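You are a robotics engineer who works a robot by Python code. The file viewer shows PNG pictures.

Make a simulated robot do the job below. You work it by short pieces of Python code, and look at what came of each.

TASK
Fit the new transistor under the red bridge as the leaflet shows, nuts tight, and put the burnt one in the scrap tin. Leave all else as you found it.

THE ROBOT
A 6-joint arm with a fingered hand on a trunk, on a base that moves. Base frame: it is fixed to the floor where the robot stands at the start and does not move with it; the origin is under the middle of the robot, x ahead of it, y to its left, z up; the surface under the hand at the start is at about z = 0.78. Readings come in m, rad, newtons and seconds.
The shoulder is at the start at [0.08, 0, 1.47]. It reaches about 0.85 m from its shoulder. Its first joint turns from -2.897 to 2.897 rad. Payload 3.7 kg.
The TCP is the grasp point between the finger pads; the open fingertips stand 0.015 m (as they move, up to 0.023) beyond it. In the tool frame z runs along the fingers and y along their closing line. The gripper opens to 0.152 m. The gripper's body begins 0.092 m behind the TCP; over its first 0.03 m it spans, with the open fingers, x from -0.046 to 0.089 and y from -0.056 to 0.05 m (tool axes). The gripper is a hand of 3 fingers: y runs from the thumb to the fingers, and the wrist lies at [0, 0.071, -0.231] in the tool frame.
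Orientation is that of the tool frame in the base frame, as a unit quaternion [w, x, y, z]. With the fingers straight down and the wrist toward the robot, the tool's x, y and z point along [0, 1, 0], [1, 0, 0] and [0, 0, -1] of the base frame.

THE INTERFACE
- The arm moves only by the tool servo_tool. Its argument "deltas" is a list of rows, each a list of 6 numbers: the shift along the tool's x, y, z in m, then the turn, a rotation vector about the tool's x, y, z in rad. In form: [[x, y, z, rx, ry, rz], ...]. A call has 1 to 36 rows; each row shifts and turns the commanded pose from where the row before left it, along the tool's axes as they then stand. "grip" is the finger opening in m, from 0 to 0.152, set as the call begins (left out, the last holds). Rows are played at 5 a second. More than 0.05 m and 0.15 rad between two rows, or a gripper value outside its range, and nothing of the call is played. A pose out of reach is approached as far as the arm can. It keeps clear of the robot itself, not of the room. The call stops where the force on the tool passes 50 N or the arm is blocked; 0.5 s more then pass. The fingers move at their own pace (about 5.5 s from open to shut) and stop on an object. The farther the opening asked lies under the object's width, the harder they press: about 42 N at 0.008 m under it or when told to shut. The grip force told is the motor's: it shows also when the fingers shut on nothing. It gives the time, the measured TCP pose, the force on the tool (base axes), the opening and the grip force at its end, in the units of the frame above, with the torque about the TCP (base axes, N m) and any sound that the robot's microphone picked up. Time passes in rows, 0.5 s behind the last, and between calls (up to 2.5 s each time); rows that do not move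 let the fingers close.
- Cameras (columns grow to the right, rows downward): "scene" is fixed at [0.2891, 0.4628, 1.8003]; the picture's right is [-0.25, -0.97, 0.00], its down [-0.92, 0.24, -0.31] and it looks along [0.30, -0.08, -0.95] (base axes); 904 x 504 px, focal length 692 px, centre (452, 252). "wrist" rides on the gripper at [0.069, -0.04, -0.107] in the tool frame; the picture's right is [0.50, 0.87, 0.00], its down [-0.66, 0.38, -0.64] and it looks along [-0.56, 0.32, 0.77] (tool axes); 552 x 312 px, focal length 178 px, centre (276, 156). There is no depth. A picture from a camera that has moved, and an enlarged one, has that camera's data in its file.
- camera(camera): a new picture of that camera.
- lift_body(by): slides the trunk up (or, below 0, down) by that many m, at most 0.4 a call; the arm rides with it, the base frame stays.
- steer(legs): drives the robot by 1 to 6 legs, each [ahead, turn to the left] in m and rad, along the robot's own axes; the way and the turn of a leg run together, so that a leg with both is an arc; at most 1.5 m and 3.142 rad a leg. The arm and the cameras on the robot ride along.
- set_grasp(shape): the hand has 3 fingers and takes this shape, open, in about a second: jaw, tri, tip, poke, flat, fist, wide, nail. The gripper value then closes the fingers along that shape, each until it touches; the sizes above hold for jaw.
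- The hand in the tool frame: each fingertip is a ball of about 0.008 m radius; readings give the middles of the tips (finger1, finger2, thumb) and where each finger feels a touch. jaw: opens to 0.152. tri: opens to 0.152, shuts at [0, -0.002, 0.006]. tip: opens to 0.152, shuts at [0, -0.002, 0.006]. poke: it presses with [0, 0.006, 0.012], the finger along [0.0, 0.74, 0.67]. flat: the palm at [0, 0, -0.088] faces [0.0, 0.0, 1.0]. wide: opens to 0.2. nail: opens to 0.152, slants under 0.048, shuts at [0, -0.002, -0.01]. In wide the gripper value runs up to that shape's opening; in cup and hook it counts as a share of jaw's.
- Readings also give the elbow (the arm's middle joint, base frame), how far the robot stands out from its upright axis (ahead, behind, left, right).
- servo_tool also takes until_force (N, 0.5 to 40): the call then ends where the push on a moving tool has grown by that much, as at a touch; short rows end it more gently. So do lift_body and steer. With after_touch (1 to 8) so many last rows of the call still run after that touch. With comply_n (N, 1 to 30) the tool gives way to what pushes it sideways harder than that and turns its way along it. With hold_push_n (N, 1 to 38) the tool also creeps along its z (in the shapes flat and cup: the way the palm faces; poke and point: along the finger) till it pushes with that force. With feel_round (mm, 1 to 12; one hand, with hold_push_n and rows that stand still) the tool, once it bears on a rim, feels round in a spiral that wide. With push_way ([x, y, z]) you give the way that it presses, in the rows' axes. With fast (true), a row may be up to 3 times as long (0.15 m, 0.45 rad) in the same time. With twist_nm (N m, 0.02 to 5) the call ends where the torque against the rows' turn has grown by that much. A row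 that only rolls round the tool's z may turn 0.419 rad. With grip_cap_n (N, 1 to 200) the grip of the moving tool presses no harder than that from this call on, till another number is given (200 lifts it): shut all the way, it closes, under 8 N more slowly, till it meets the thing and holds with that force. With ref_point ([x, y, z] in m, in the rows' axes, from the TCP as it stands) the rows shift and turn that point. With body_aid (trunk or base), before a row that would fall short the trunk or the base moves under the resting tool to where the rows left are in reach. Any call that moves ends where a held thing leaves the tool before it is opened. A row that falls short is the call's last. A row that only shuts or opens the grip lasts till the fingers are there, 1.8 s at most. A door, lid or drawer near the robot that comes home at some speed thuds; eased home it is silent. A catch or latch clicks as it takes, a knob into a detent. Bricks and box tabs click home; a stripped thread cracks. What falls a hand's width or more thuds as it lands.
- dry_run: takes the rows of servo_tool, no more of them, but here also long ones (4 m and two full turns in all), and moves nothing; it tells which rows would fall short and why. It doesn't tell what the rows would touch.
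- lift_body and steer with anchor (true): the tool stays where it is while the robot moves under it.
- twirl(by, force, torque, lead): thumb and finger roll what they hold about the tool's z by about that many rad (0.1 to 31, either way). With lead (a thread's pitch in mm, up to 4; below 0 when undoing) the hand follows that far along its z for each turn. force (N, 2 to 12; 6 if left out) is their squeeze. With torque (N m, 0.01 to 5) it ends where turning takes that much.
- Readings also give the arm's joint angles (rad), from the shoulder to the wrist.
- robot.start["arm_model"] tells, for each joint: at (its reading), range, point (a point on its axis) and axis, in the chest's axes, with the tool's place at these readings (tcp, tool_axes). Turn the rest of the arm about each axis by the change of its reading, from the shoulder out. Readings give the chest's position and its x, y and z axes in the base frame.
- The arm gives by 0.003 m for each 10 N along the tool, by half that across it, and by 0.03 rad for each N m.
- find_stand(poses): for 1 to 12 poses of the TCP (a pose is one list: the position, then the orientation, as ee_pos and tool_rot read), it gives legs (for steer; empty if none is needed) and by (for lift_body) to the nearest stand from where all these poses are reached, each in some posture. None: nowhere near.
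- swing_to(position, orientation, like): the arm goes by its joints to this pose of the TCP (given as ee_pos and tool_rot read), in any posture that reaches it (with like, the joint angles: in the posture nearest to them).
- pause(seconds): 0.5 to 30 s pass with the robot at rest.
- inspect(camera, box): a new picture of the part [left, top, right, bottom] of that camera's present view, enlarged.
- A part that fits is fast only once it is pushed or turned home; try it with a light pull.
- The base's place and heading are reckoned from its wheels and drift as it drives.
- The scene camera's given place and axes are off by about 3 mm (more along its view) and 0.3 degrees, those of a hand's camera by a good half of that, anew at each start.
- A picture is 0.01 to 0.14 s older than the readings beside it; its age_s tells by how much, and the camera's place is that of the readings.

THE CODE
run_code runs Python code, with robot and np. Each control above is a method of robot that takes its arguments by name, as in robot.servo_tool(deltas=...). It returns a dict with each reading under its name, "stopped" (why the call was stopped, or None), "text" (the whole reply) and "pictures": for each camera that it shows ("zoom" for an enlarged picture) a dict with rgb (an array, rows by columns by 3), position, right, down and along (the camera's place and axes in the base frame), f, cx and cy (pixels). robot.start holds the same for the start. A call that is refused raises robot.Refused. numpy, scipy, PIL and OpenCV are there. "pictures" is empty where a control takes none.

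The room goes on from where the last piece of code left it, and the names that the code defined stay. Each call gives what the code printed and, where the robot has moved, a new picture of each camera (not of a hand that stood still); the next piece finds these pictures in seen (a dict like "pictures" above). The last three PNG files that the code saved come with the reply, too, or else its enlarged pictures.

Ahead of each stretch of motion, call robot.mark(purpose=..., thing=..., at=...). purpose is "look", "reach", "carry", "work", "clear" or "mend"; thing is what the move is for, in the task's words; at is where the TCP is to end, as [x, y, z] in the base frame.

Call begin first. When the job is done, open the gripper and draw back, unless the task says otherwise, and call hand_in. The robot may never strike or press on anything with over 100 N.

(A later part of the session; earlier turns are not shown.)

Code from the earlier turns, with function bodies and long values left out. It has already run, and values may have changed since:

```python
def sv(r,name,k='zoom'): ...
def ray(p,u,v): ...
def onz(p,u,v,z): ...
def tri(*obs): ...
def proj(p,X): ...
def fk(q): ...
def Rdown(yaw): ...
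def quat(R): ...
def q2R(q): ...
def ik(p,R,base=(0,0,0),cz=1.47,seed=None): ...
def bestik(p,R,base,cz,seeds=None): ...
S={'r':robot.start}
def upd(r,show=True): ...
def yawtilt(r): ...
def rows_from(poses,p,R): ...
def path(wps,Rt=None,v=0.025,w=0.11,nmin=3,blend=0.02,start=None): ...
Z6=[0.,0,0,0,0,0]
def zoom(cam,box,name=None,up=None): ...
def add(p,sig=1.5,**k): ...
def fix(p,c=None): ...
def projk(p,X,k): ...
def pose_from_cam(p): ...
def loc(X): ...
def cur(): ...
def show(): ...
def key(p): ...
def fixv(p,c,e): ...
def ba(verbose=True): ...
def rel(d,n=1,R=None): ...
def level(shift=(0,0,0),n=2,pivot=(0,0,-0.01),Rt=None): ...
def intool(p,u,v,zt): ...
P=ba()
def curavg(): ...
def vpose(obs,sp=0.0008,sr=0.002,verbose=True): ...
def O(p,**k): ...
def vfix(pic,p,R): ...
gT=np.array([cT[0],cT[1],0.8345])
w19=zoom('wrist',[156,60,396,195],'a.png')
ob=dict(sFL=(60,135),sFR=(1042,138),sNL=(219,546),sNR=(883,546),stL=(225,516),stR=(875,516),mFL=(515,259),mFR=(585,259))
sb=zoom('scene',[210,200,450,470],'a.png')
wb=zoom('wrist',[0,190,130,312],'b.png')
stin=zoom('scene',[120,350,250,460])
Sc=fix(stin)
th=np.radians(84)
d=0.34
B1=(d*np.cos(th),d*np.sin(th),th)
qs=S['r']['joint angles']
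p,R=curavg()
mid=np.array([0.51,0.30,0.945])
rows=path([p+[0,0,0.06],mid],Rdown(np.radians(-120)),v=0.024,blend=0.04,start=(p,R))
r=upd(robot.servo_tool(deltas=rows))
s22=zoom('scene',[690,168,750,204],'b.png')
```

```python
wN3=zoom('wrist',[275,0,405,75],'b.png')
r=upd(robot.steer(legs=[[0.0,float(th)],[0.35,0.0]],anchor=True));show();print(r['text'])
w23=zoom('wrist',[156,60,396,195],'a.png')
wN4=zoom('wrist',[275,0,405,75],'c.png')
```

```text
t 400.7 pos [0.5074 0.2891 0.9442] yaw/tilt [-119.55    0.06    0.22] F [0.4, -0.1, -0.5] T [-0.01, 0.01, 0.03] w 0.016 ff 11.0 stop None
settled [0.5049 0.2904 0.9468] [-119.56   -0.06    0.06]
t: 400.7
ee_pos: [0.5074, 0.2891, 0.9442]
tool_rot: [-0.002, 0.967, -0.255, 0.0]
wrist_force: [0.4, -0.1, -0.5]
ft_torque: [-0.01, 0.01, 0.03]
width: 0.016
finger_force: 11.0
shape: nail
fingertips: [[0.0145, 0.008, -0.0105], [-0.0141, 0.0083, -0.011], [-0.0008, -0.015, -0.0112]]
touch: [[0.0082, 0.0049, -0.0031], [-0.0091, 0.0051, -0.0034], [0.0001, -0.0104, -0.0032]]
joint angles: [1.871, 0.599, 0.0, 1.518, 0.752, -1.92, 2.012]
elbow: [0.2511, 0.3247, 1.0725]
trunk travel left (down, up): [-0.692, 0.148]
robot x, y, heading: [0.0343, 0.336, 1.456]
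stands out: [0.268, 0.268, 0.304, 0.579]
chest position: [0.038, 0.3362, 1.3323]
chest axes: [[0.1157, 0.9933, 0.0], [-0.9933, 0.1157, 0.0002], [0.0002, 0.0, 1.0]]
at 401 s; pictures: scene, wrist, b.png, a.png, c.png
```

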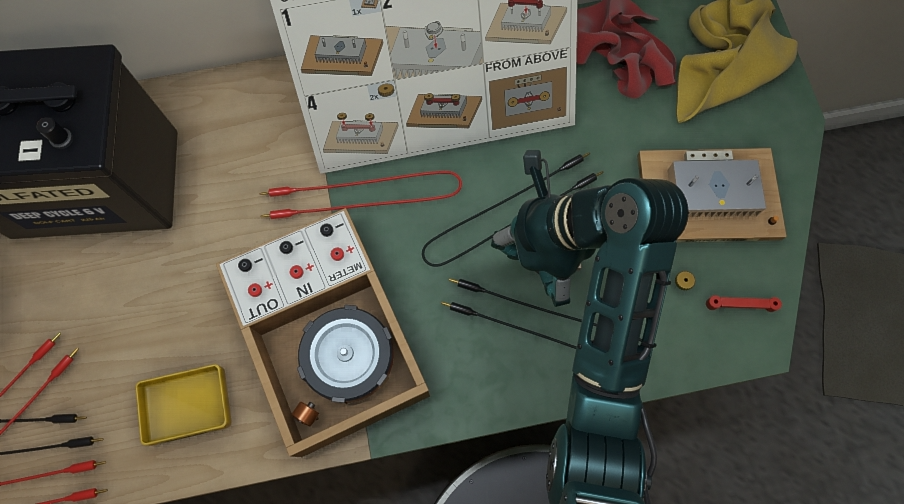

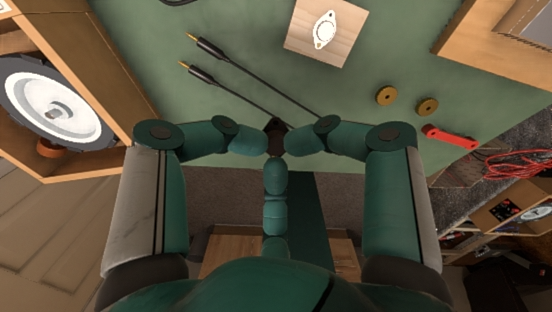

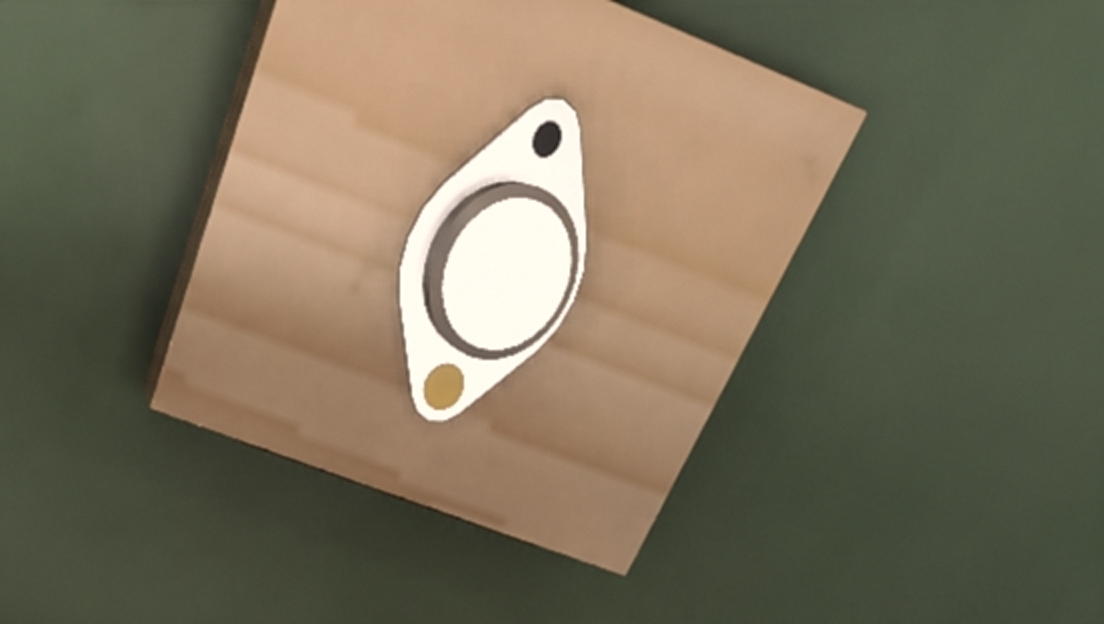

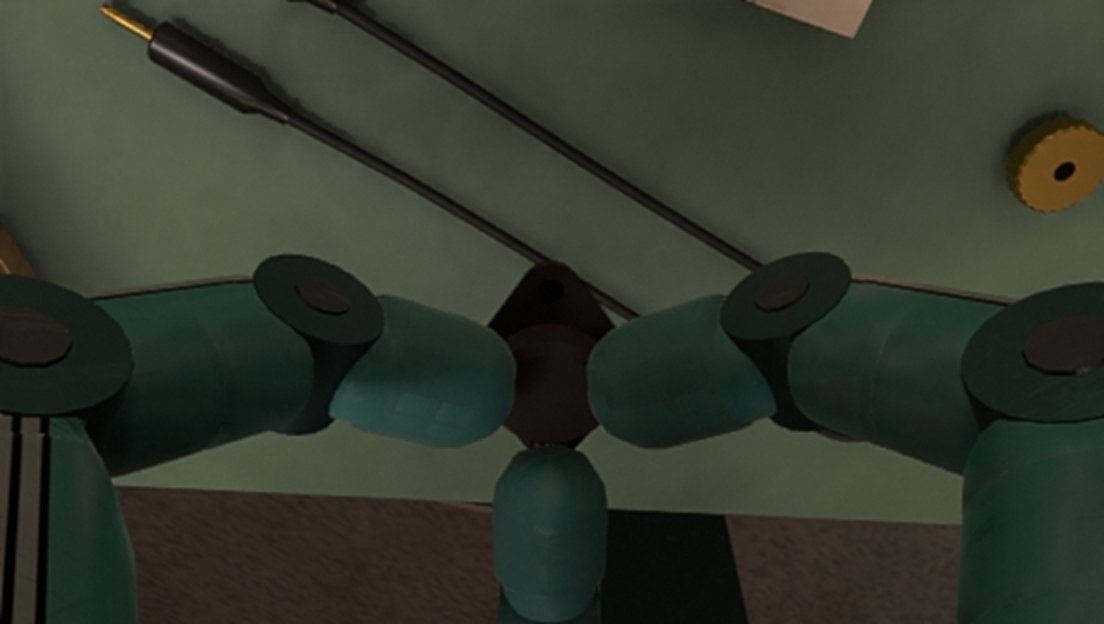

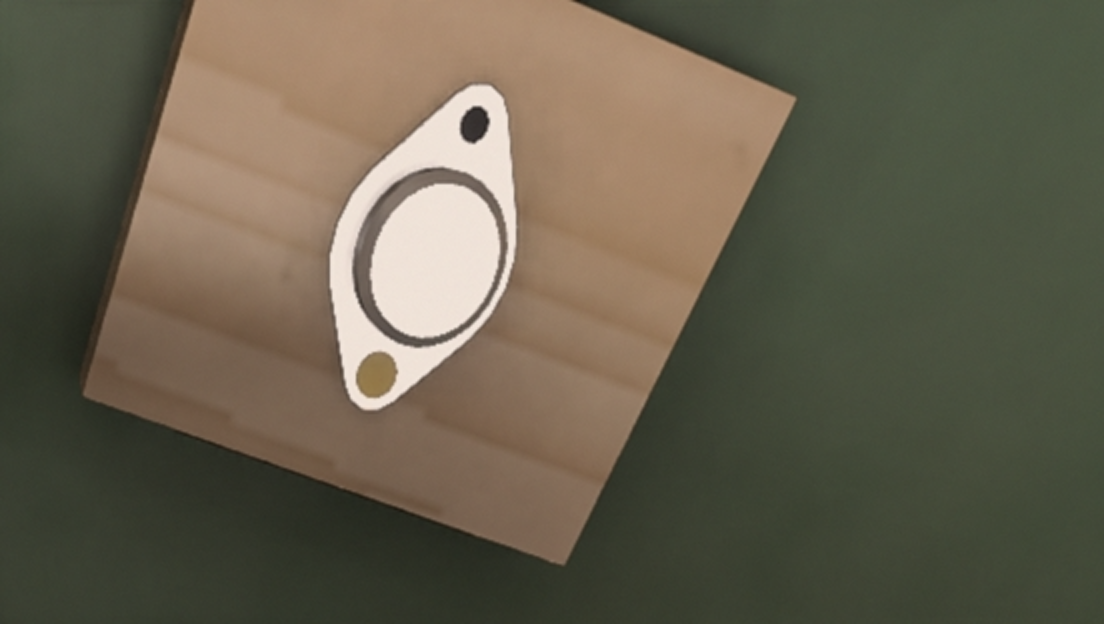

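```python
add(wN3,2.0,Ndot=(444,386),Nhole=(547,139),Ntop=(507,273),kFR=(867,112),kNR=(626,575),kNL=(151,407))
vpose(O(wN3,Ndot=(444,386),Nhole=(547,139),Ntop=(507,273),kFR=(867,112),kNR=(626,575),kNL=(151,407)))
vpose(O(wN4,Ndot=(377,375),Nhole=(475,124),kFR=(797,98),kNR=(564,565),kNL=(84,395)),sp=0.01)
p,R=curavg();tin=np.array([0.484,0.81,0.835]);RT=Rdown(np.radians(-105))
rows=path([[tin[0],tin[1],0.945],tin],RT,v=0.028,blend=0.06,start=(p,R))
d=robot.dry_run(deltas=rows+[[0,0,0.042,0,0,0]])['text'];print(len(rows),d)
if d.startswith('every'):
    r=upd(robot.servo_tool(deltas=rows));show()
    w24=zoom('wrist',[156,50,396,195],'a.png')
    s24=zoom('scene',[90,330,270,470],'b.png')
```

```text
vpose [0.5117 0.2978 0.9457] [-120.19    0.1     0.12] corr [ 0.0002 -0.0001  0.0004 -0.0002 -0.0008 -0.0003] res [ 0.3 -0.4  0.5 -0.6 -0.2  0.6  0.6  0.2 -1.  -0.5 -0.4  0.6]
vpose [0.5102 0.2877 0.9453] [-119.87   -0.04    0.04] corr [ 0.0053 -0.0027 -0.0015 -0.0003 -0.0004 -0.0054] res [ 0.3 -1.5  1.1 -0.   0.6  1.9 -1.2  0.5 -1.1 -1. ]
29 would fall short: row 30 (row 30: the arm is stretched; short by 0.01 m and 0.0 rad; the last pose is in reach with the trunk moved by -0.15 m; with body_aid the robot looks for a place from which the rows are in reach)
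fingertips at the last pose, as now bent (base frame): [[0.497, 0.799, 0.804], [0.47, 0.807, 0.804], [0.489, 0.825, 0.804]]
at 401 s; pictures: scene, wrist
```

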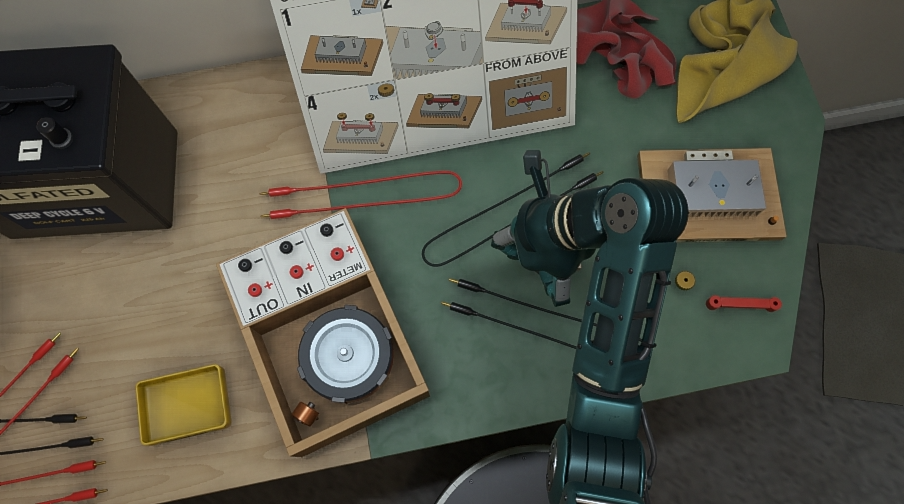

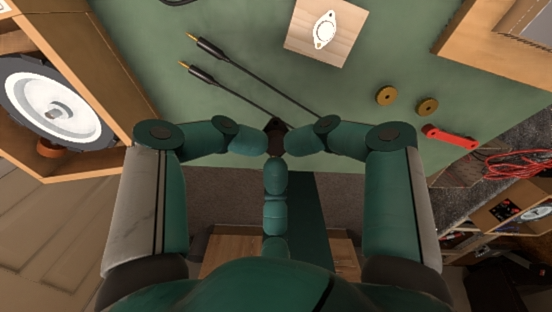

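```python
p,R=curavg();tin=np.array([0.477,0.805,0.838]);RT=Rdown(np.radians(-110))
rows=path([[tin[0],tin[1],0.945],tin],RT,v=0.028,blend=0.06,start=(p,R))
d=robot.dry_run(deltas=rows)['text'];print(len(rows),d)
if d.startswith('every'):
    r=upd(robot.servo_tool(deltas=rows));show()
    w24=zoom('wrist',[156,50,396,195],'a.png')
    s24=zoom('scene',[90,330,270,470],'b.png')
```

```text
28 every row is in reach
fingertips at the last pose, as now bent (base frame): [[0.488, 0.794, 0.849], [0.462, 0.803, 0.849], [0.483, 0.82, 0.849]]
t 406.8 pos [0.4788 0.8041 0.8371] yaw/tilt [-109.92   -0.11    0.02] F [-1.3, -0.5, 0.4] T [0.01, 0.03, -0.01] w 0.016 ff 11.1 stop None
settled [0.4778 0.8049 0.8384] [-109.83   -0.07   -0.07]
at 407 s; pictures: scene, wrist, a.png, b.png
```

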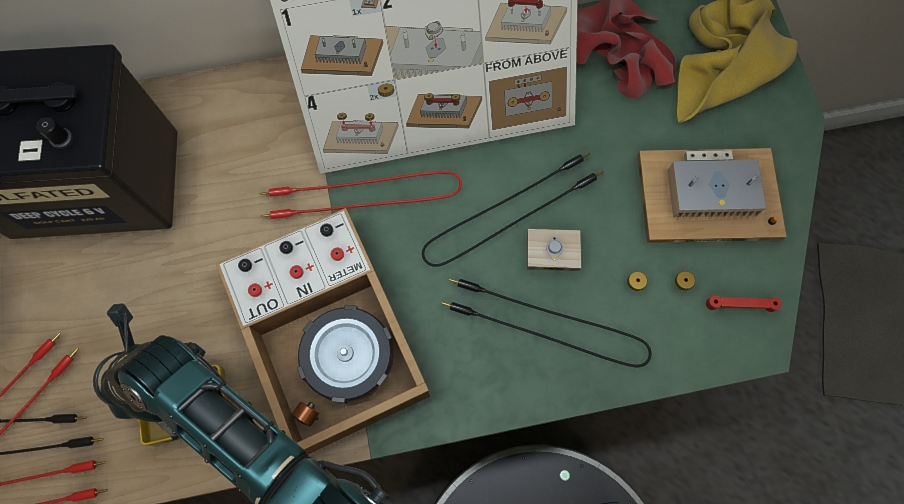

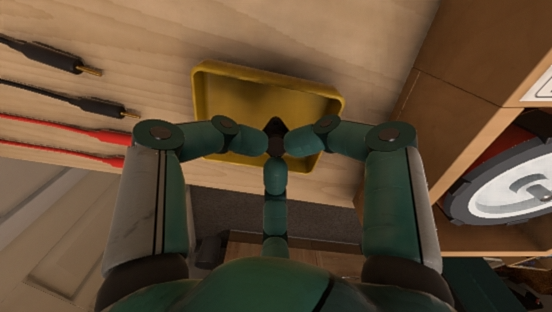

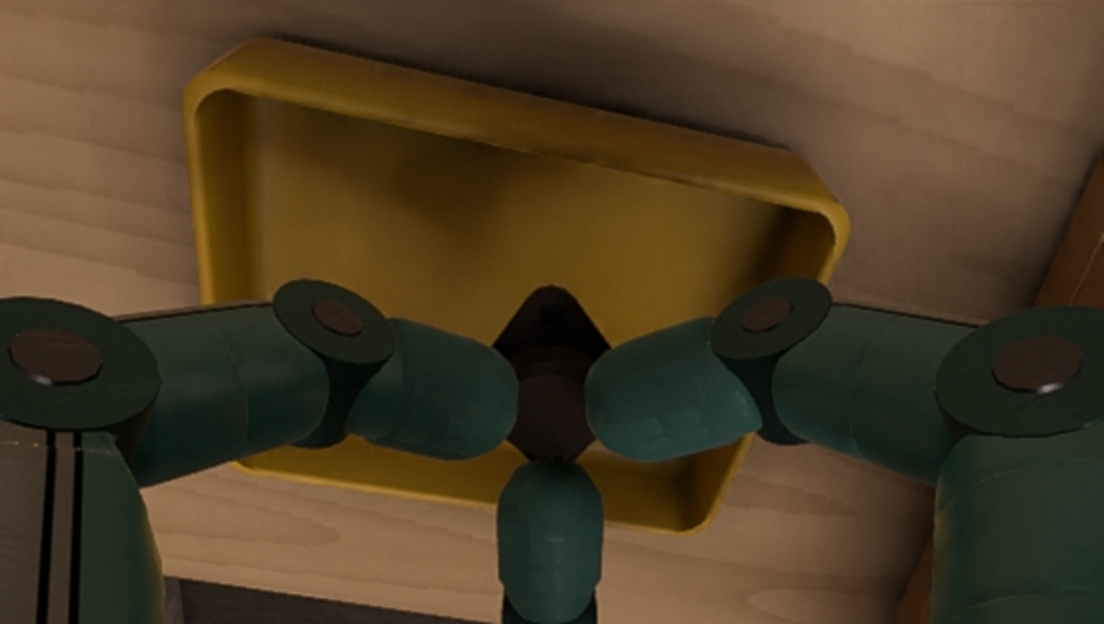

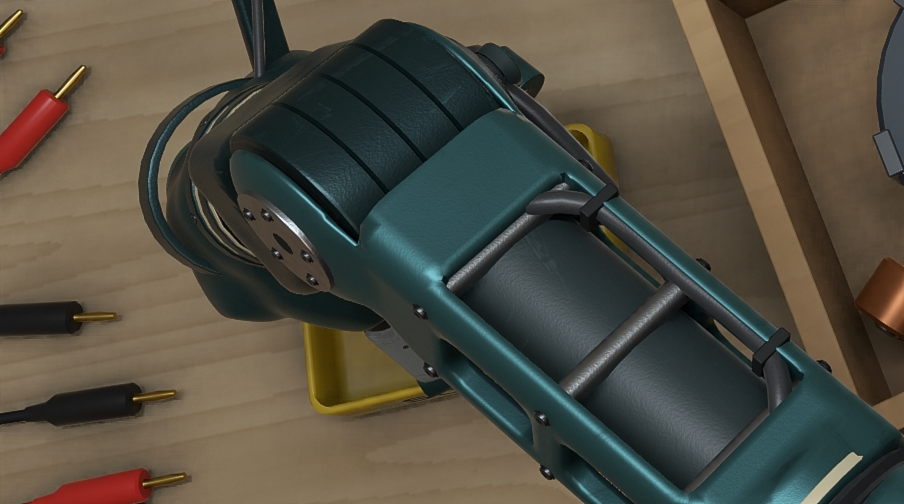

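```python
W=fix(w24);print([onz(W,*uv,0.806) for uv in [(185,72),(858,210),(705,538),(228,464)]])
r=upd(robot.lift_body(by=-0.041,until_force=2.5));show()
robot.mark(purpose='clear',thing='burnt transistor',at=[0.477,0.805,0.84])
r=upd(robot.servo_tool(deltas=[Z6],grip=0.031));print(r['text'])
w25=zoom('wrist',[196,90,356,190],'a.png')
```

```text
[array([0.5098, 0.8732, 0.806 ]), array([0.5078, 0.752 , 0.806 ]), array([0.4177, 0.7531, 0.806 ]), array([0.4215, 0.8738, 0.806 ])]
t 410.0 pos [0.4789 0.8054 0.799 ] yaw/tilt [-109.92   -0.02   -0.11] F [-1.0, 0.0, 0.4] T [-0.03, -0.05, -0.03] w 0.0158 ff 10.9 stop the force on the tool changed by as much as was asked; the commanded pose is now the measured one
settled [0.4784 0.8047 0.8004] [-109.88   -0.08   -0.11]
t 411.3 pos [0.4789 0.8055 0.7995] yaw/tilt [-109.92    0.09   -0.13] F [-0.8, 0.5, 0.4] T [-0.04, -0.04, -0.05] w 0.0311 ff 0.1 stop None
t: 411.3
ee_pos: [0.4789, 0.8055, 0.7995]
tool_rot: [0.001, 0.985, -0.173, 0.001]
wrist_force: [-0.8, 0.5, 0.4]
mean force: [-0.57, 0.1, 0.36]
ft_torque: [-0.04, -0.04, -0.05]
width: 0.0311
finger_force: 0.1
shape: nail
fingertips: [[0.0217, 0.0132, -0.0096], [-0.02, 0.0115, -0.0104], [0.0001, -0.0235, -0.0097]]
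touch: [[0.0439, 0.0234, -0.0078], -, -]
joint angles: [0.784, 0.752, 0.0, 0.808, 0.415, -0.983, 2.459]
elbow: [0.2506, 0.575, 1.0693]
joints allow a turn about the tool's z of: [0.349, -0.524]
trunk travel left (down, up): [-0.654, 0.186]
robot x, y, heading: [0.0343, 0.336, 1.456]
stands out: [0.595, 0.268, 0.304, 0.488]
chest position: [0.0382, 0.3369, 1.2929]
chest axes: [[0.1156, 0.9933, 0.0], [-0.9933, 0.1156, -0.0001], [-0.0001, 0.0, 1.0]]
at 411 s; pictures: scene, wrist, a.png
```

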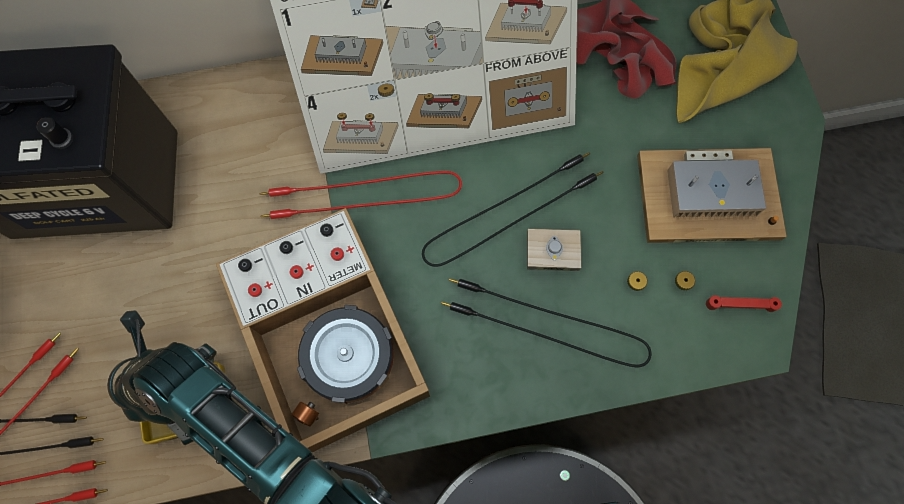

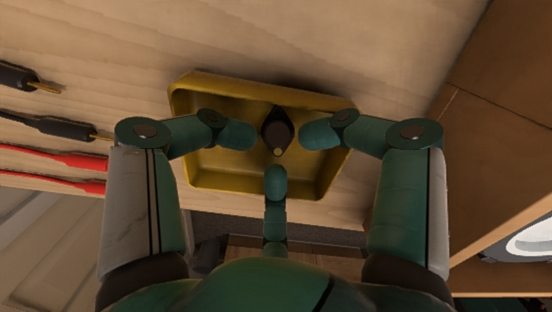

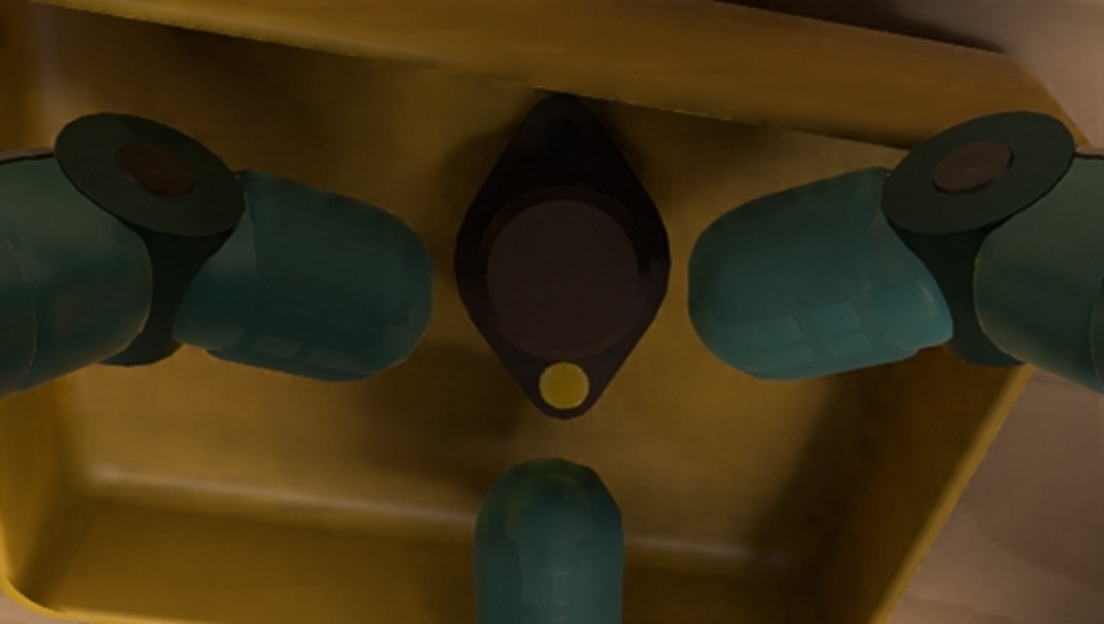

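```python
r=upd(robot.lift_body(by=0.04));show()
cN=(P['Ndot']+P['Nhole'])/2
robot.mark(purpose='reach',thing='new transistor',at=[cN[0],cN[1],0.80])
p,R=curavg();hov=np.array([0.553,0.24,0.90]);RH=Rdown(np.radians(-131))
rows=path([[p[0],p[1],0.94],[0.53,0.40,0.94],hov],RH,v=0.028,blend=0.05,start=(p,R))
d=robot.dry_run(deltas=rows)['text'];print(len(rows),d)
if d.startswith('every'):
    r=upd(robot.servo_tool(deltas=rows));show()
    stin2=zoom('scene',[120,350,250,460],'b.png')
    r=upd(robot.steer(legs=[[-0.335,0.0],[0.0,-1.456]],anchor=True));show();print(r['text'])
    w26=zoom('wrist',[200,30,360,130],'a.png')
```

```text
t 412.4 pos [0.48   0.807  0.8381] yaw/tilt [-109.92    0.     -0.  ] F [-0.2, -0.2, 0.3] T [-0.01, -0.03, -0.02] w 0.0306 ff 0.1 stop None
settled [0.4792 0.8056 0.8396] [-109.79   -0.13   -0.04]
31 every row is in reach
fingertips at the last pose, as now bent (base frame): [[0.561, 0.216, 0.91], [0.53, 0.243, 0.911], [0.568, 0.257, 0.911]]
t 418.9 pos [0.5546 0.2382 0.9015] yaw/tilt [-131.11   -0.13    0.3 ] F [-0.4, 0.7, 0.1] T [0.01, 0.02, 0.02] w 0.0306 ff 0.0 stop None
settled [0.5532 0.2377 0.9021] [-131.01   -0.26    0.31]
t 438.2 pos [0.5549 0.2391 0.9012] yaw/tilt [-131.47    0.     -0.  ] F [0.5, -0.7, 0.3] T [0.0, 0.0, 0.01] w 0.0306 ff 0.0 stop None
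settled [0.5552 0.2391 0.9019] [-131.39   -0.08   -0.04]
t: 438.2
ee_pos: [0.5549, 0.2391, 0.9012]
tool_rot: [0.0, 0.935, -0.354, 0.0]
wrist_force: [0.5, -0.7, 0.3]
ft_torque: [0.0, 0.0, 0.01]
width: 0.0306
finger_force: 0.0
shape: nail
fingertips: [[0.0208, 0.0117, -0.0091], [-0.02, 0.0115, -0.0104], [0.0001, -0.0235, -0.0097]]
joint angles: [-0.408, 0.56, 0.0, 1.414, 0.288, -1.335, 2.723]
elbow: [0.2748, 0.083, 1.0621]
trunk travel left (down, up): [-0.693, 0.147]
robot x, y, heading: [0.0, 0.0029, 0.005]
stands out: [0.663, 0.268, 0.304, 0.304]
chest position: [0.0003, 0.0036, 1.3307]
chest axes: [[1.0, -0.0027, -0.0001], [0.0027, 1.0, -0.0001], [0.0001, 0.0001, 1.0]]
at 438 s; pictures: scene, wrist, b.png, a.png
```

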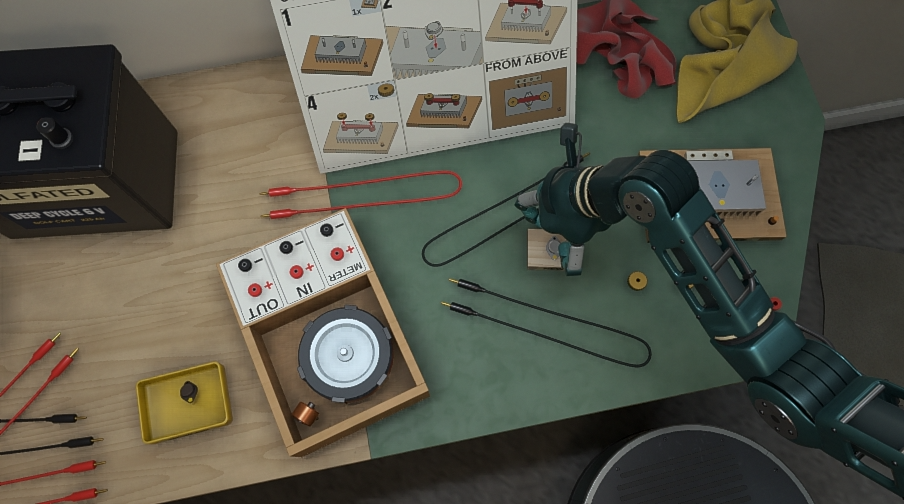

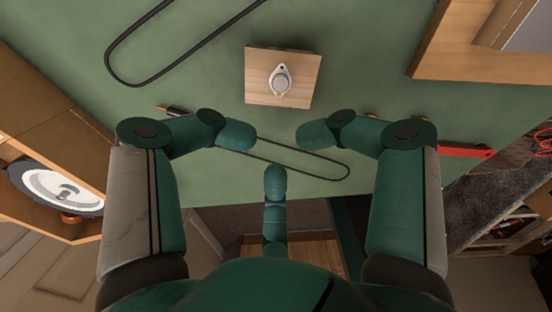

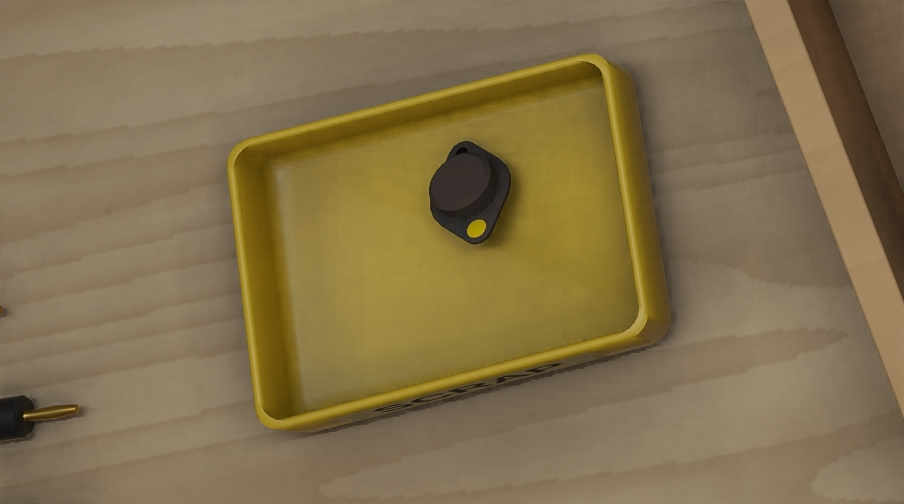

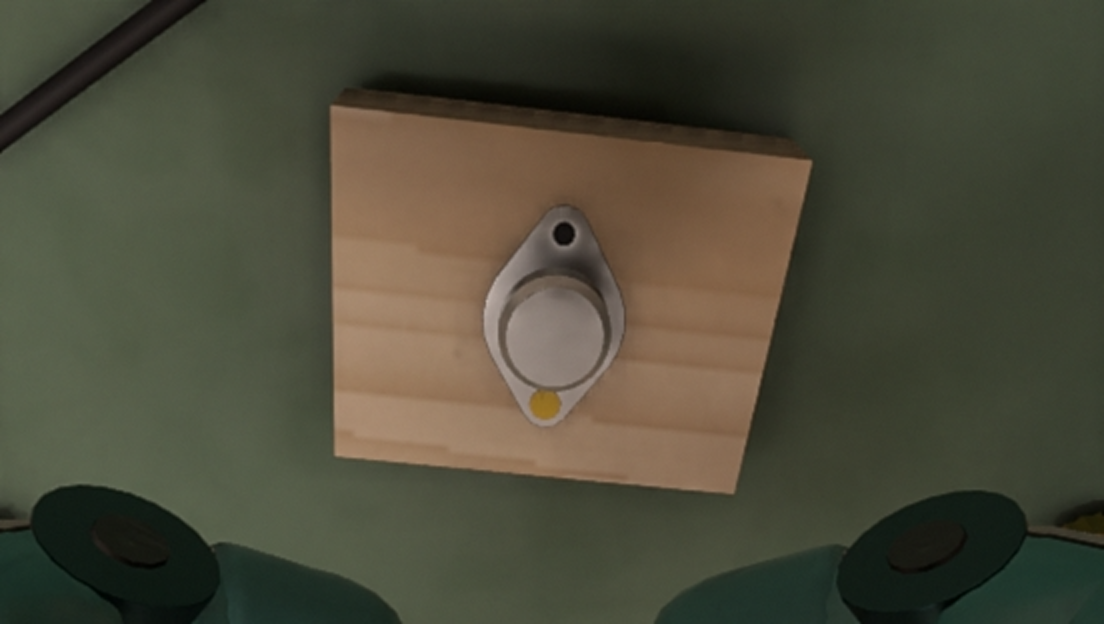

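```python
P=ba(False)
for k in ('Ndot','Nhole','Ntop','stL','stR','dot','mFL','bL'): print(k,P[k])
C=(P['stL']+P['stR'])/2
eb=P['sNL']-P['sNR']+P['sFL']-P['sFR'];eb[2]=0;eb/=np.linalg.norm(eb);ea=np.array([eb[1],-eb[0],0])
YAW=np.arctan2(ea[1],ea[0])-np.radians(120);RD=Rdown(YAW);print(np.degrees(YAW))
zm=P['mFL'][2];P['hL']=onz(fix(s22),395.5,248,zm);P['hR']=onz(fix(s22),497.5,246,zm);print(loc(P['hL']),loc(P['hR']),loc(sum(P[k] for k in('mFL','mFR','mNL','mNR'))/4))
SP=np.array([0.01,0.01,0.0008]);SR=np.array([0.002,0.002,0.01])
p,R=vpose(O(w26,Ndot=(545,404.5),Nhole=(564,233.5),Ntop=(555,335),kFR=(812,160),kNR=(735,493),kNL=(334,456)),SP,SR)
cN=(P['Ndot']+P['Nhole'])/2;aN=np.arctan2(*(P['Nhole']-P['Ndot'])[1::-1]);RN=Rdown(aN-np.radians(120));print(cN,np.degrees(aN))
gN=cN+[0,0,0.0002]
rows=path([gN+[0,0,0.05],gN+[0,0,0.016]],RN,v=0.018,start=(p,R))
d=robot.dry_run(deltas=rows)['text'];print(len(rows),d)
if d.startswith('every'):
    r=upd(robot.servo_tool(deltas=rows));show()
    w27=zoom('wrist',[196,85,356,185],'a.png')
```

```text
cost 46.45547468086167 wrist [ 0.0002  0.0019  0.0017 -0.0006  0.0006 -0.0042] [0.0002 0.0011 0.0013 0.0016 0.0015 0.0013] scene [-0.0016  0.0005 -0.0007 -0.004  -0.0002  0.0046]
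Ndot [0.5516 0.2365 0.8014]
Nhole [0.58   0.2279 0.8013]
Ntop [0.5658 0.2323 0.8091]
stL [0.5995 0.0113 0.8644]
stR [ 0.5791 -0.074   0.8644]
dot [ 0.561  -0.0247  0.8334]
mFL [ 0.6117 -0.0318  0.8337]
bL [0.5996 0.0112 0.8521]
-133.5918212907125
[-0.0018  0.0053  0.8337] [-0.0018 -0.0058  0.8337] [-0.     -0.0001  0.8337]
vpose [0.5549 0.2394 0.9012] [-131.29   -0.06   -0.06] corr [-0.0003  0.0003 -0.0007 -0.0002 -0.0004  0.0018] res [ 0.2 -1.1 -0.1 -0.1 -0.5  1.5  0.4 -0.3 -1.  -0.   1.1 -0.2]
[0.5658 0.2322 0.8013] -16.709476908417596
7 every row is in reach
fingertips at the last pose, as now bent (base frame): [[0.572, 0.209, 0.827], [0.544, 0.239, 0.828], [0.583, 0.249, 0.828]]
t 440.1 pos [0.5656 0.2309 0.8184] yaw/tilt [-136.67   -0.11    0.05] F [0.3, -0.2, 0.9] T [-0.03, 0.0, 0.02] w 0.0306 ff 0.1 stop None
settled [0.5647 0.2309 0.8181] [-136.75   -0.29    0.07]
at 440 s; pictures: scene, wrist, a.png
```

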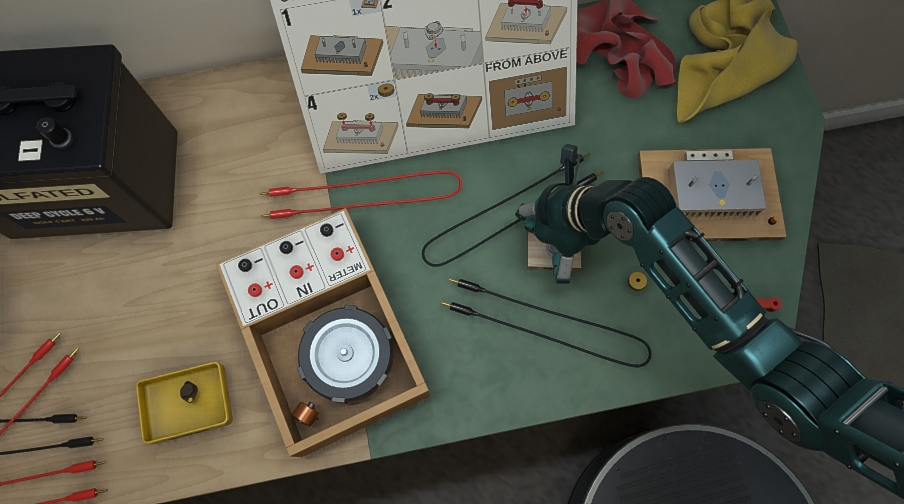

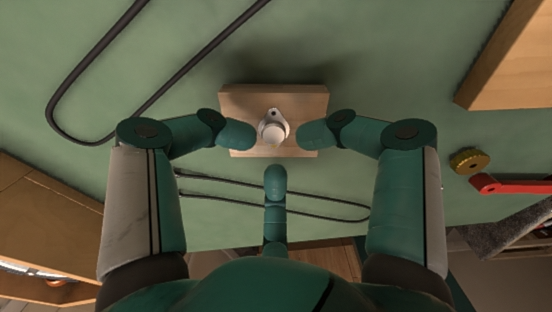

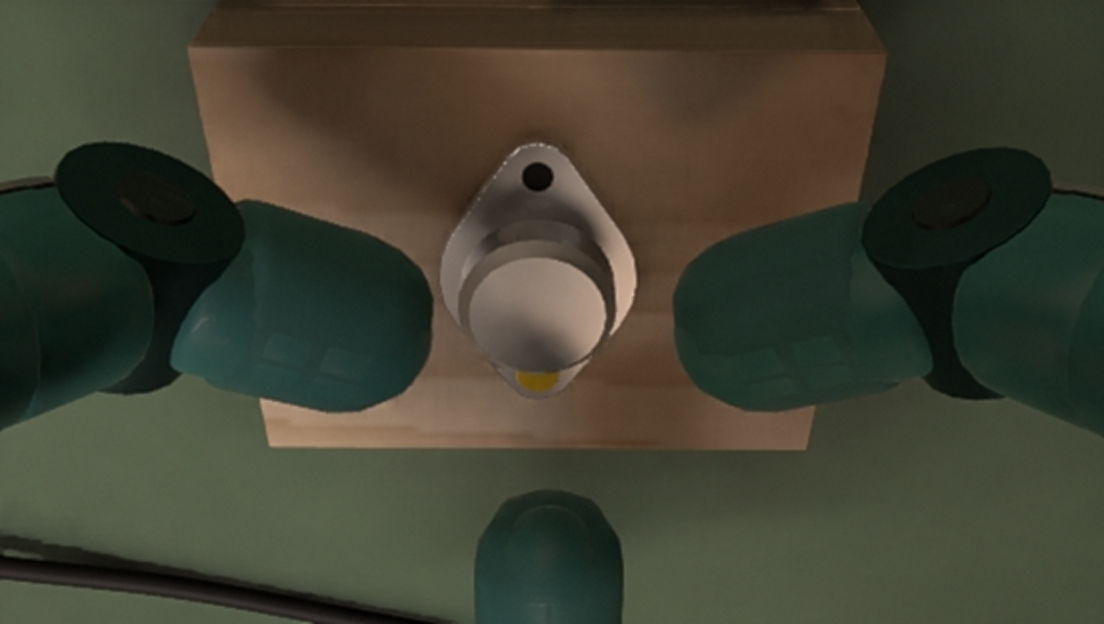

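```python
SP=np.array([0.002,0.002,0.0007]);SR=np.array([0.002,0.002,0.004])
p,R=vpose(O(w27,Nhole=(538,177),Ntop=(537.5,317),kFR=(887,51),kNR=(806,450),kNL=(270,447)),SP,SR)
r=upd(robot.servo_tool(deltas=path([gN+[0,0,0.008],gN],RN,v=0.005,start=(p,R))+[Z6],until_force=3));print(gN);show()
w28=zoom('wrist',[196,85,356,185],'a.png')
r=upd(robot.servo_tool(deltas=[Z6]*5,grip=0.006,grip_cap_n=11));show();print(r['fingertips'],r.get('touch'))
w29=zoom('wrist',[196,85,356,185],'b.png')
```

```text
vpose [0.5652 0.2306 0.818 ] [-136.66   -0.28    0.04] corr [ 0.0005 -0.0003 -0.0002 -0.0005 -0.0001  0.0017] res [-0.8  0.6 -0.9 -1.5  0.6  0.9  0.8 -0.5  0.4  0.3]
t 441.4 pos [0.5677 0.2326 0.8034] yaw/tilt [-136.67    0.21   -0.09] F [0.1, 0.7, 0.7] T [0.03, -0.02, 0.0] w 0.0306 ff 0.0 stop None
[0.5658 0.2322 0.8015]
settled [0.5669 0.233  0.8028] [-136.59    0.13   -0.14]
t 443.0 pos [0.5672 0.2333 0.8036] yaw/tilt [-136.67    0.36   -0.03] F [-0.4, -0.4, 3.7] T [0.0, 0.04, 0.01] w 0.0143 ff 11.2 stop None
settled [0.5672 0.2323 0.804 ] [-136.59    0.24   -0.1 ]
[[0.0128, 0.0081, -0.0108], [-0.013, 0.0073, -0.01], [0.0002, -0.0169, -0.0101]] [[0.0088, 0.0042, -0.0033], [-0.0087, 0.0045, -0.0016], [-0.0004, -0.0111, -0.0034]]
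at 443 s; pictures: scene, wrist, a.png, b.png
```

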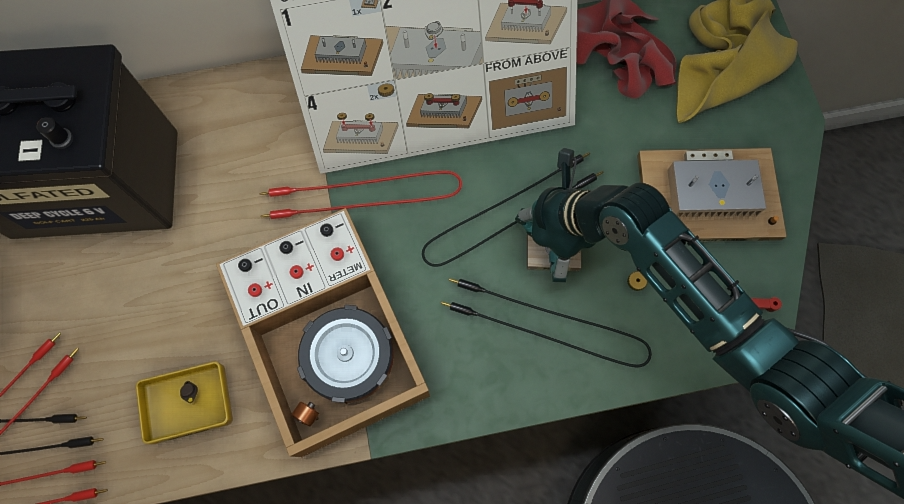

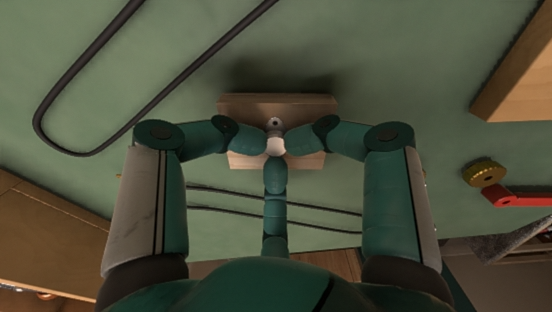

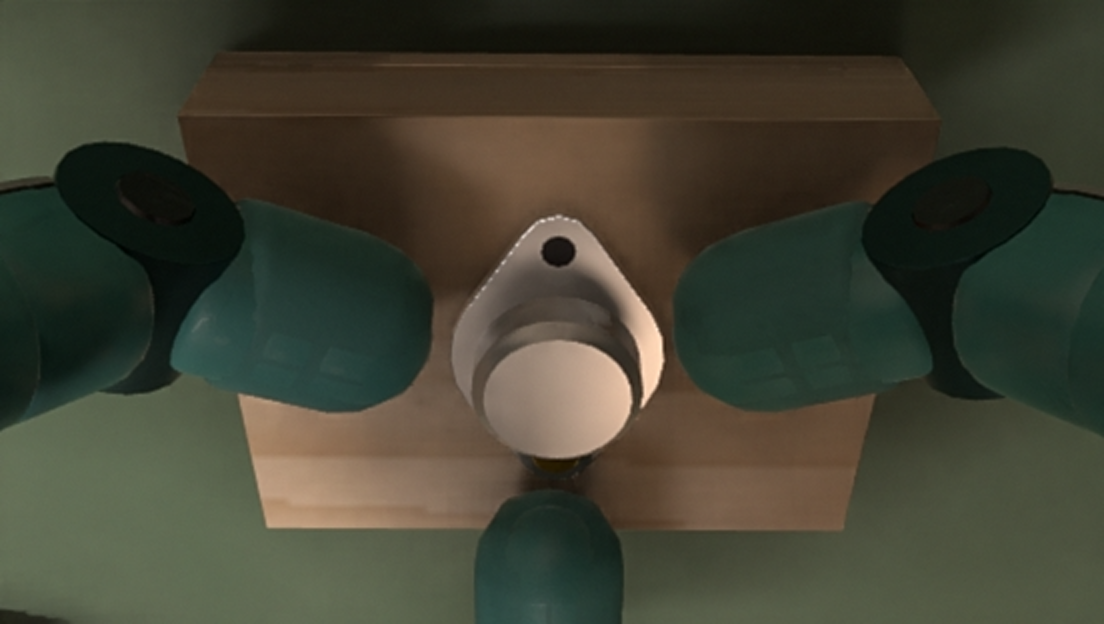

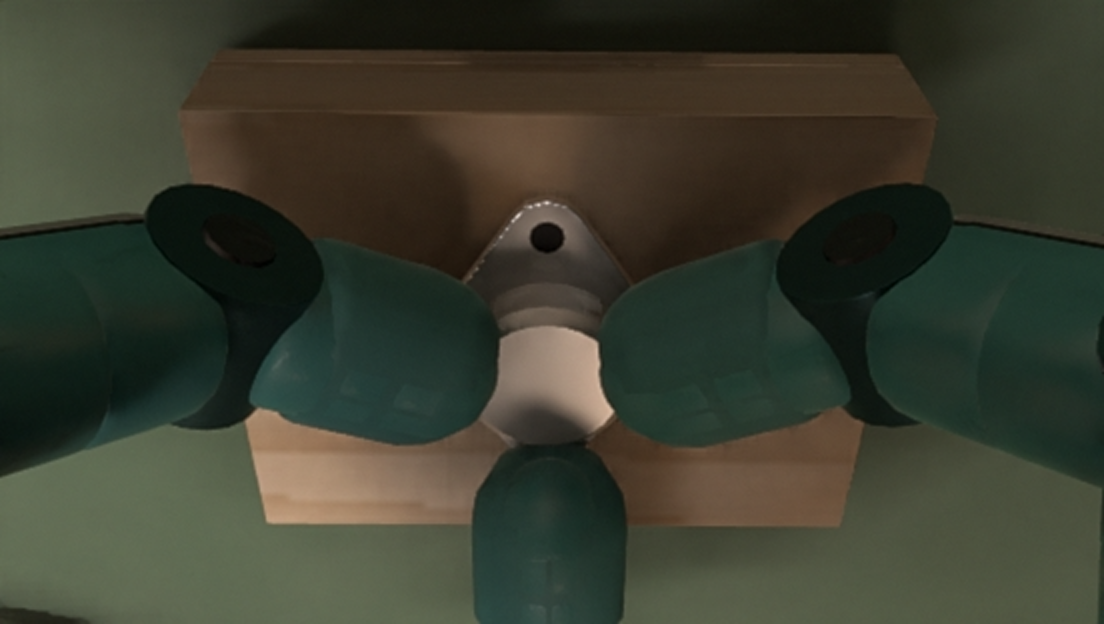

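```python
robot.mark(purpose='carry',thing='new transistor',at=[C[0],C[1],0.838])
p,R=curavg()
r=upd(robot.servo_tool(deltas=path([p+[-0.0006,-0.0005,0.008]],R,v=0.003,start=(p,R))));show();print(r['fingertips'],r.get('touch'))
w30=zoom('wrist',[196,85,356,185],'a.png')
```

```text
t 444.3 pos [0.5658 0.2326 0.8101] yaw/tilt [-136.67    0.21   -0.09] F [-0.8, -1.2, -0.6] T [0.02, 0.01, -0.01] w 0.0131 ff 10.6 stop None
settled [0.5666 0.2318 0.8105] [-136.65    0.14   -0.17]
[[0.0137, 0.0084, -0.0094], [-0.0133, 0.0079, -0.0079], [0.0002, -0.0169, -0.0101]] [[0.0086, 0.0044, -0.0013], [-0.0091, 0.0052, -0.002], [0.0003, -0.0109, -0.0009]]
at 444 s; pictures: scene, wrist, a.png
```

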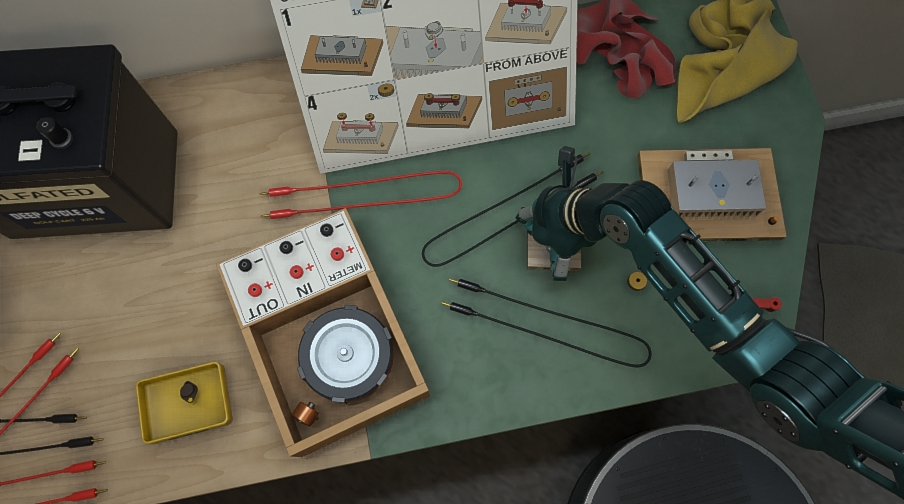

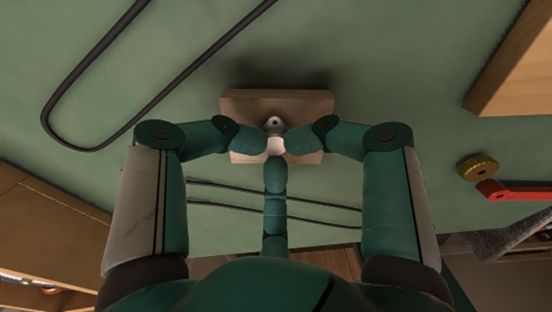

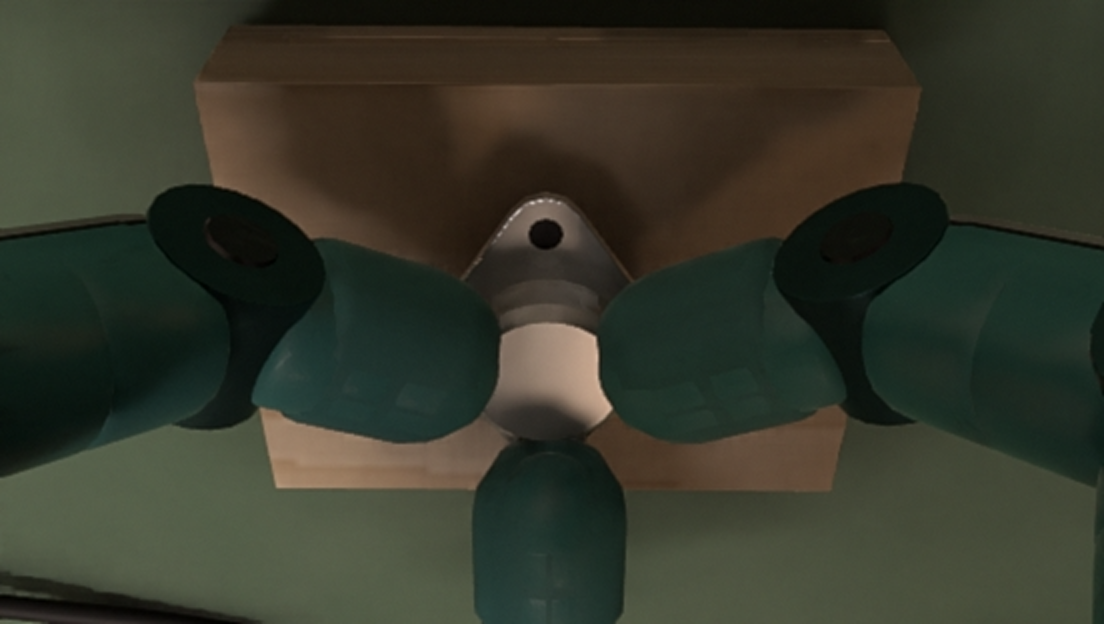

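```python
p,R=curavg()
p1=p+[0,0,0.016]
hv=np.array([C[0],C[1],0.859])
rows=path([p1],R,v=0.007,start=(p,R))+path([[p[0],p[1],0.903],[C[0],C[1],0.903],hv],RD,v=0.022,blend=0.035,start=(p1,R))
d=robot.dry_run(deltas=rows)['text'];print(len(rows),d)
if d.startswith('every'):
    r=upd(robot.servo_tool(deltas=rows));print(hv);show();print(r['fingertips'],r.get('touch'))
    w31=zoom('wrist',[156,50,396,185],'a.png')
    w31z=zoom('wrist',[226,105,326,165],'b.png')
    s31=zoom('scene',[680,150,770,210],'c.png')
```

```text
25 every row is in reach
fingertips at the last pose, as now bent (base frame): [[0.592, -0.045, 0.867], [0.573, -0.027, 0.867], [0.599, -0.019, 0.868]]
t 449.6 pos [ 0.5896 -0.0297  0.8582] yaw/tilt [-133.79    0.47   -0.06] F [-0.8, -0.4, 0.1] T [0.0, 0.03, -0.01] w 0.0132 ff 10.9 stop None
[ 0.5893 -0.0314  0.859 ]
settled [ 0.5903 -0.0303  0.8577] [-133.57    0.37   -0.02]
[[0.0137, 0.0084, -0.0094], [-0.0133, 0.0079, -0.0079], [0.0002, -0.0169, -0.0101]] [[0.0093, 0.0043, -0.0017], [-0.0089, 0.0048, -0.002], [0.0001, -0.0114, -0.0018]]
at 450 s; pictures: scene, wrist, a.png, b.png, c.png
```

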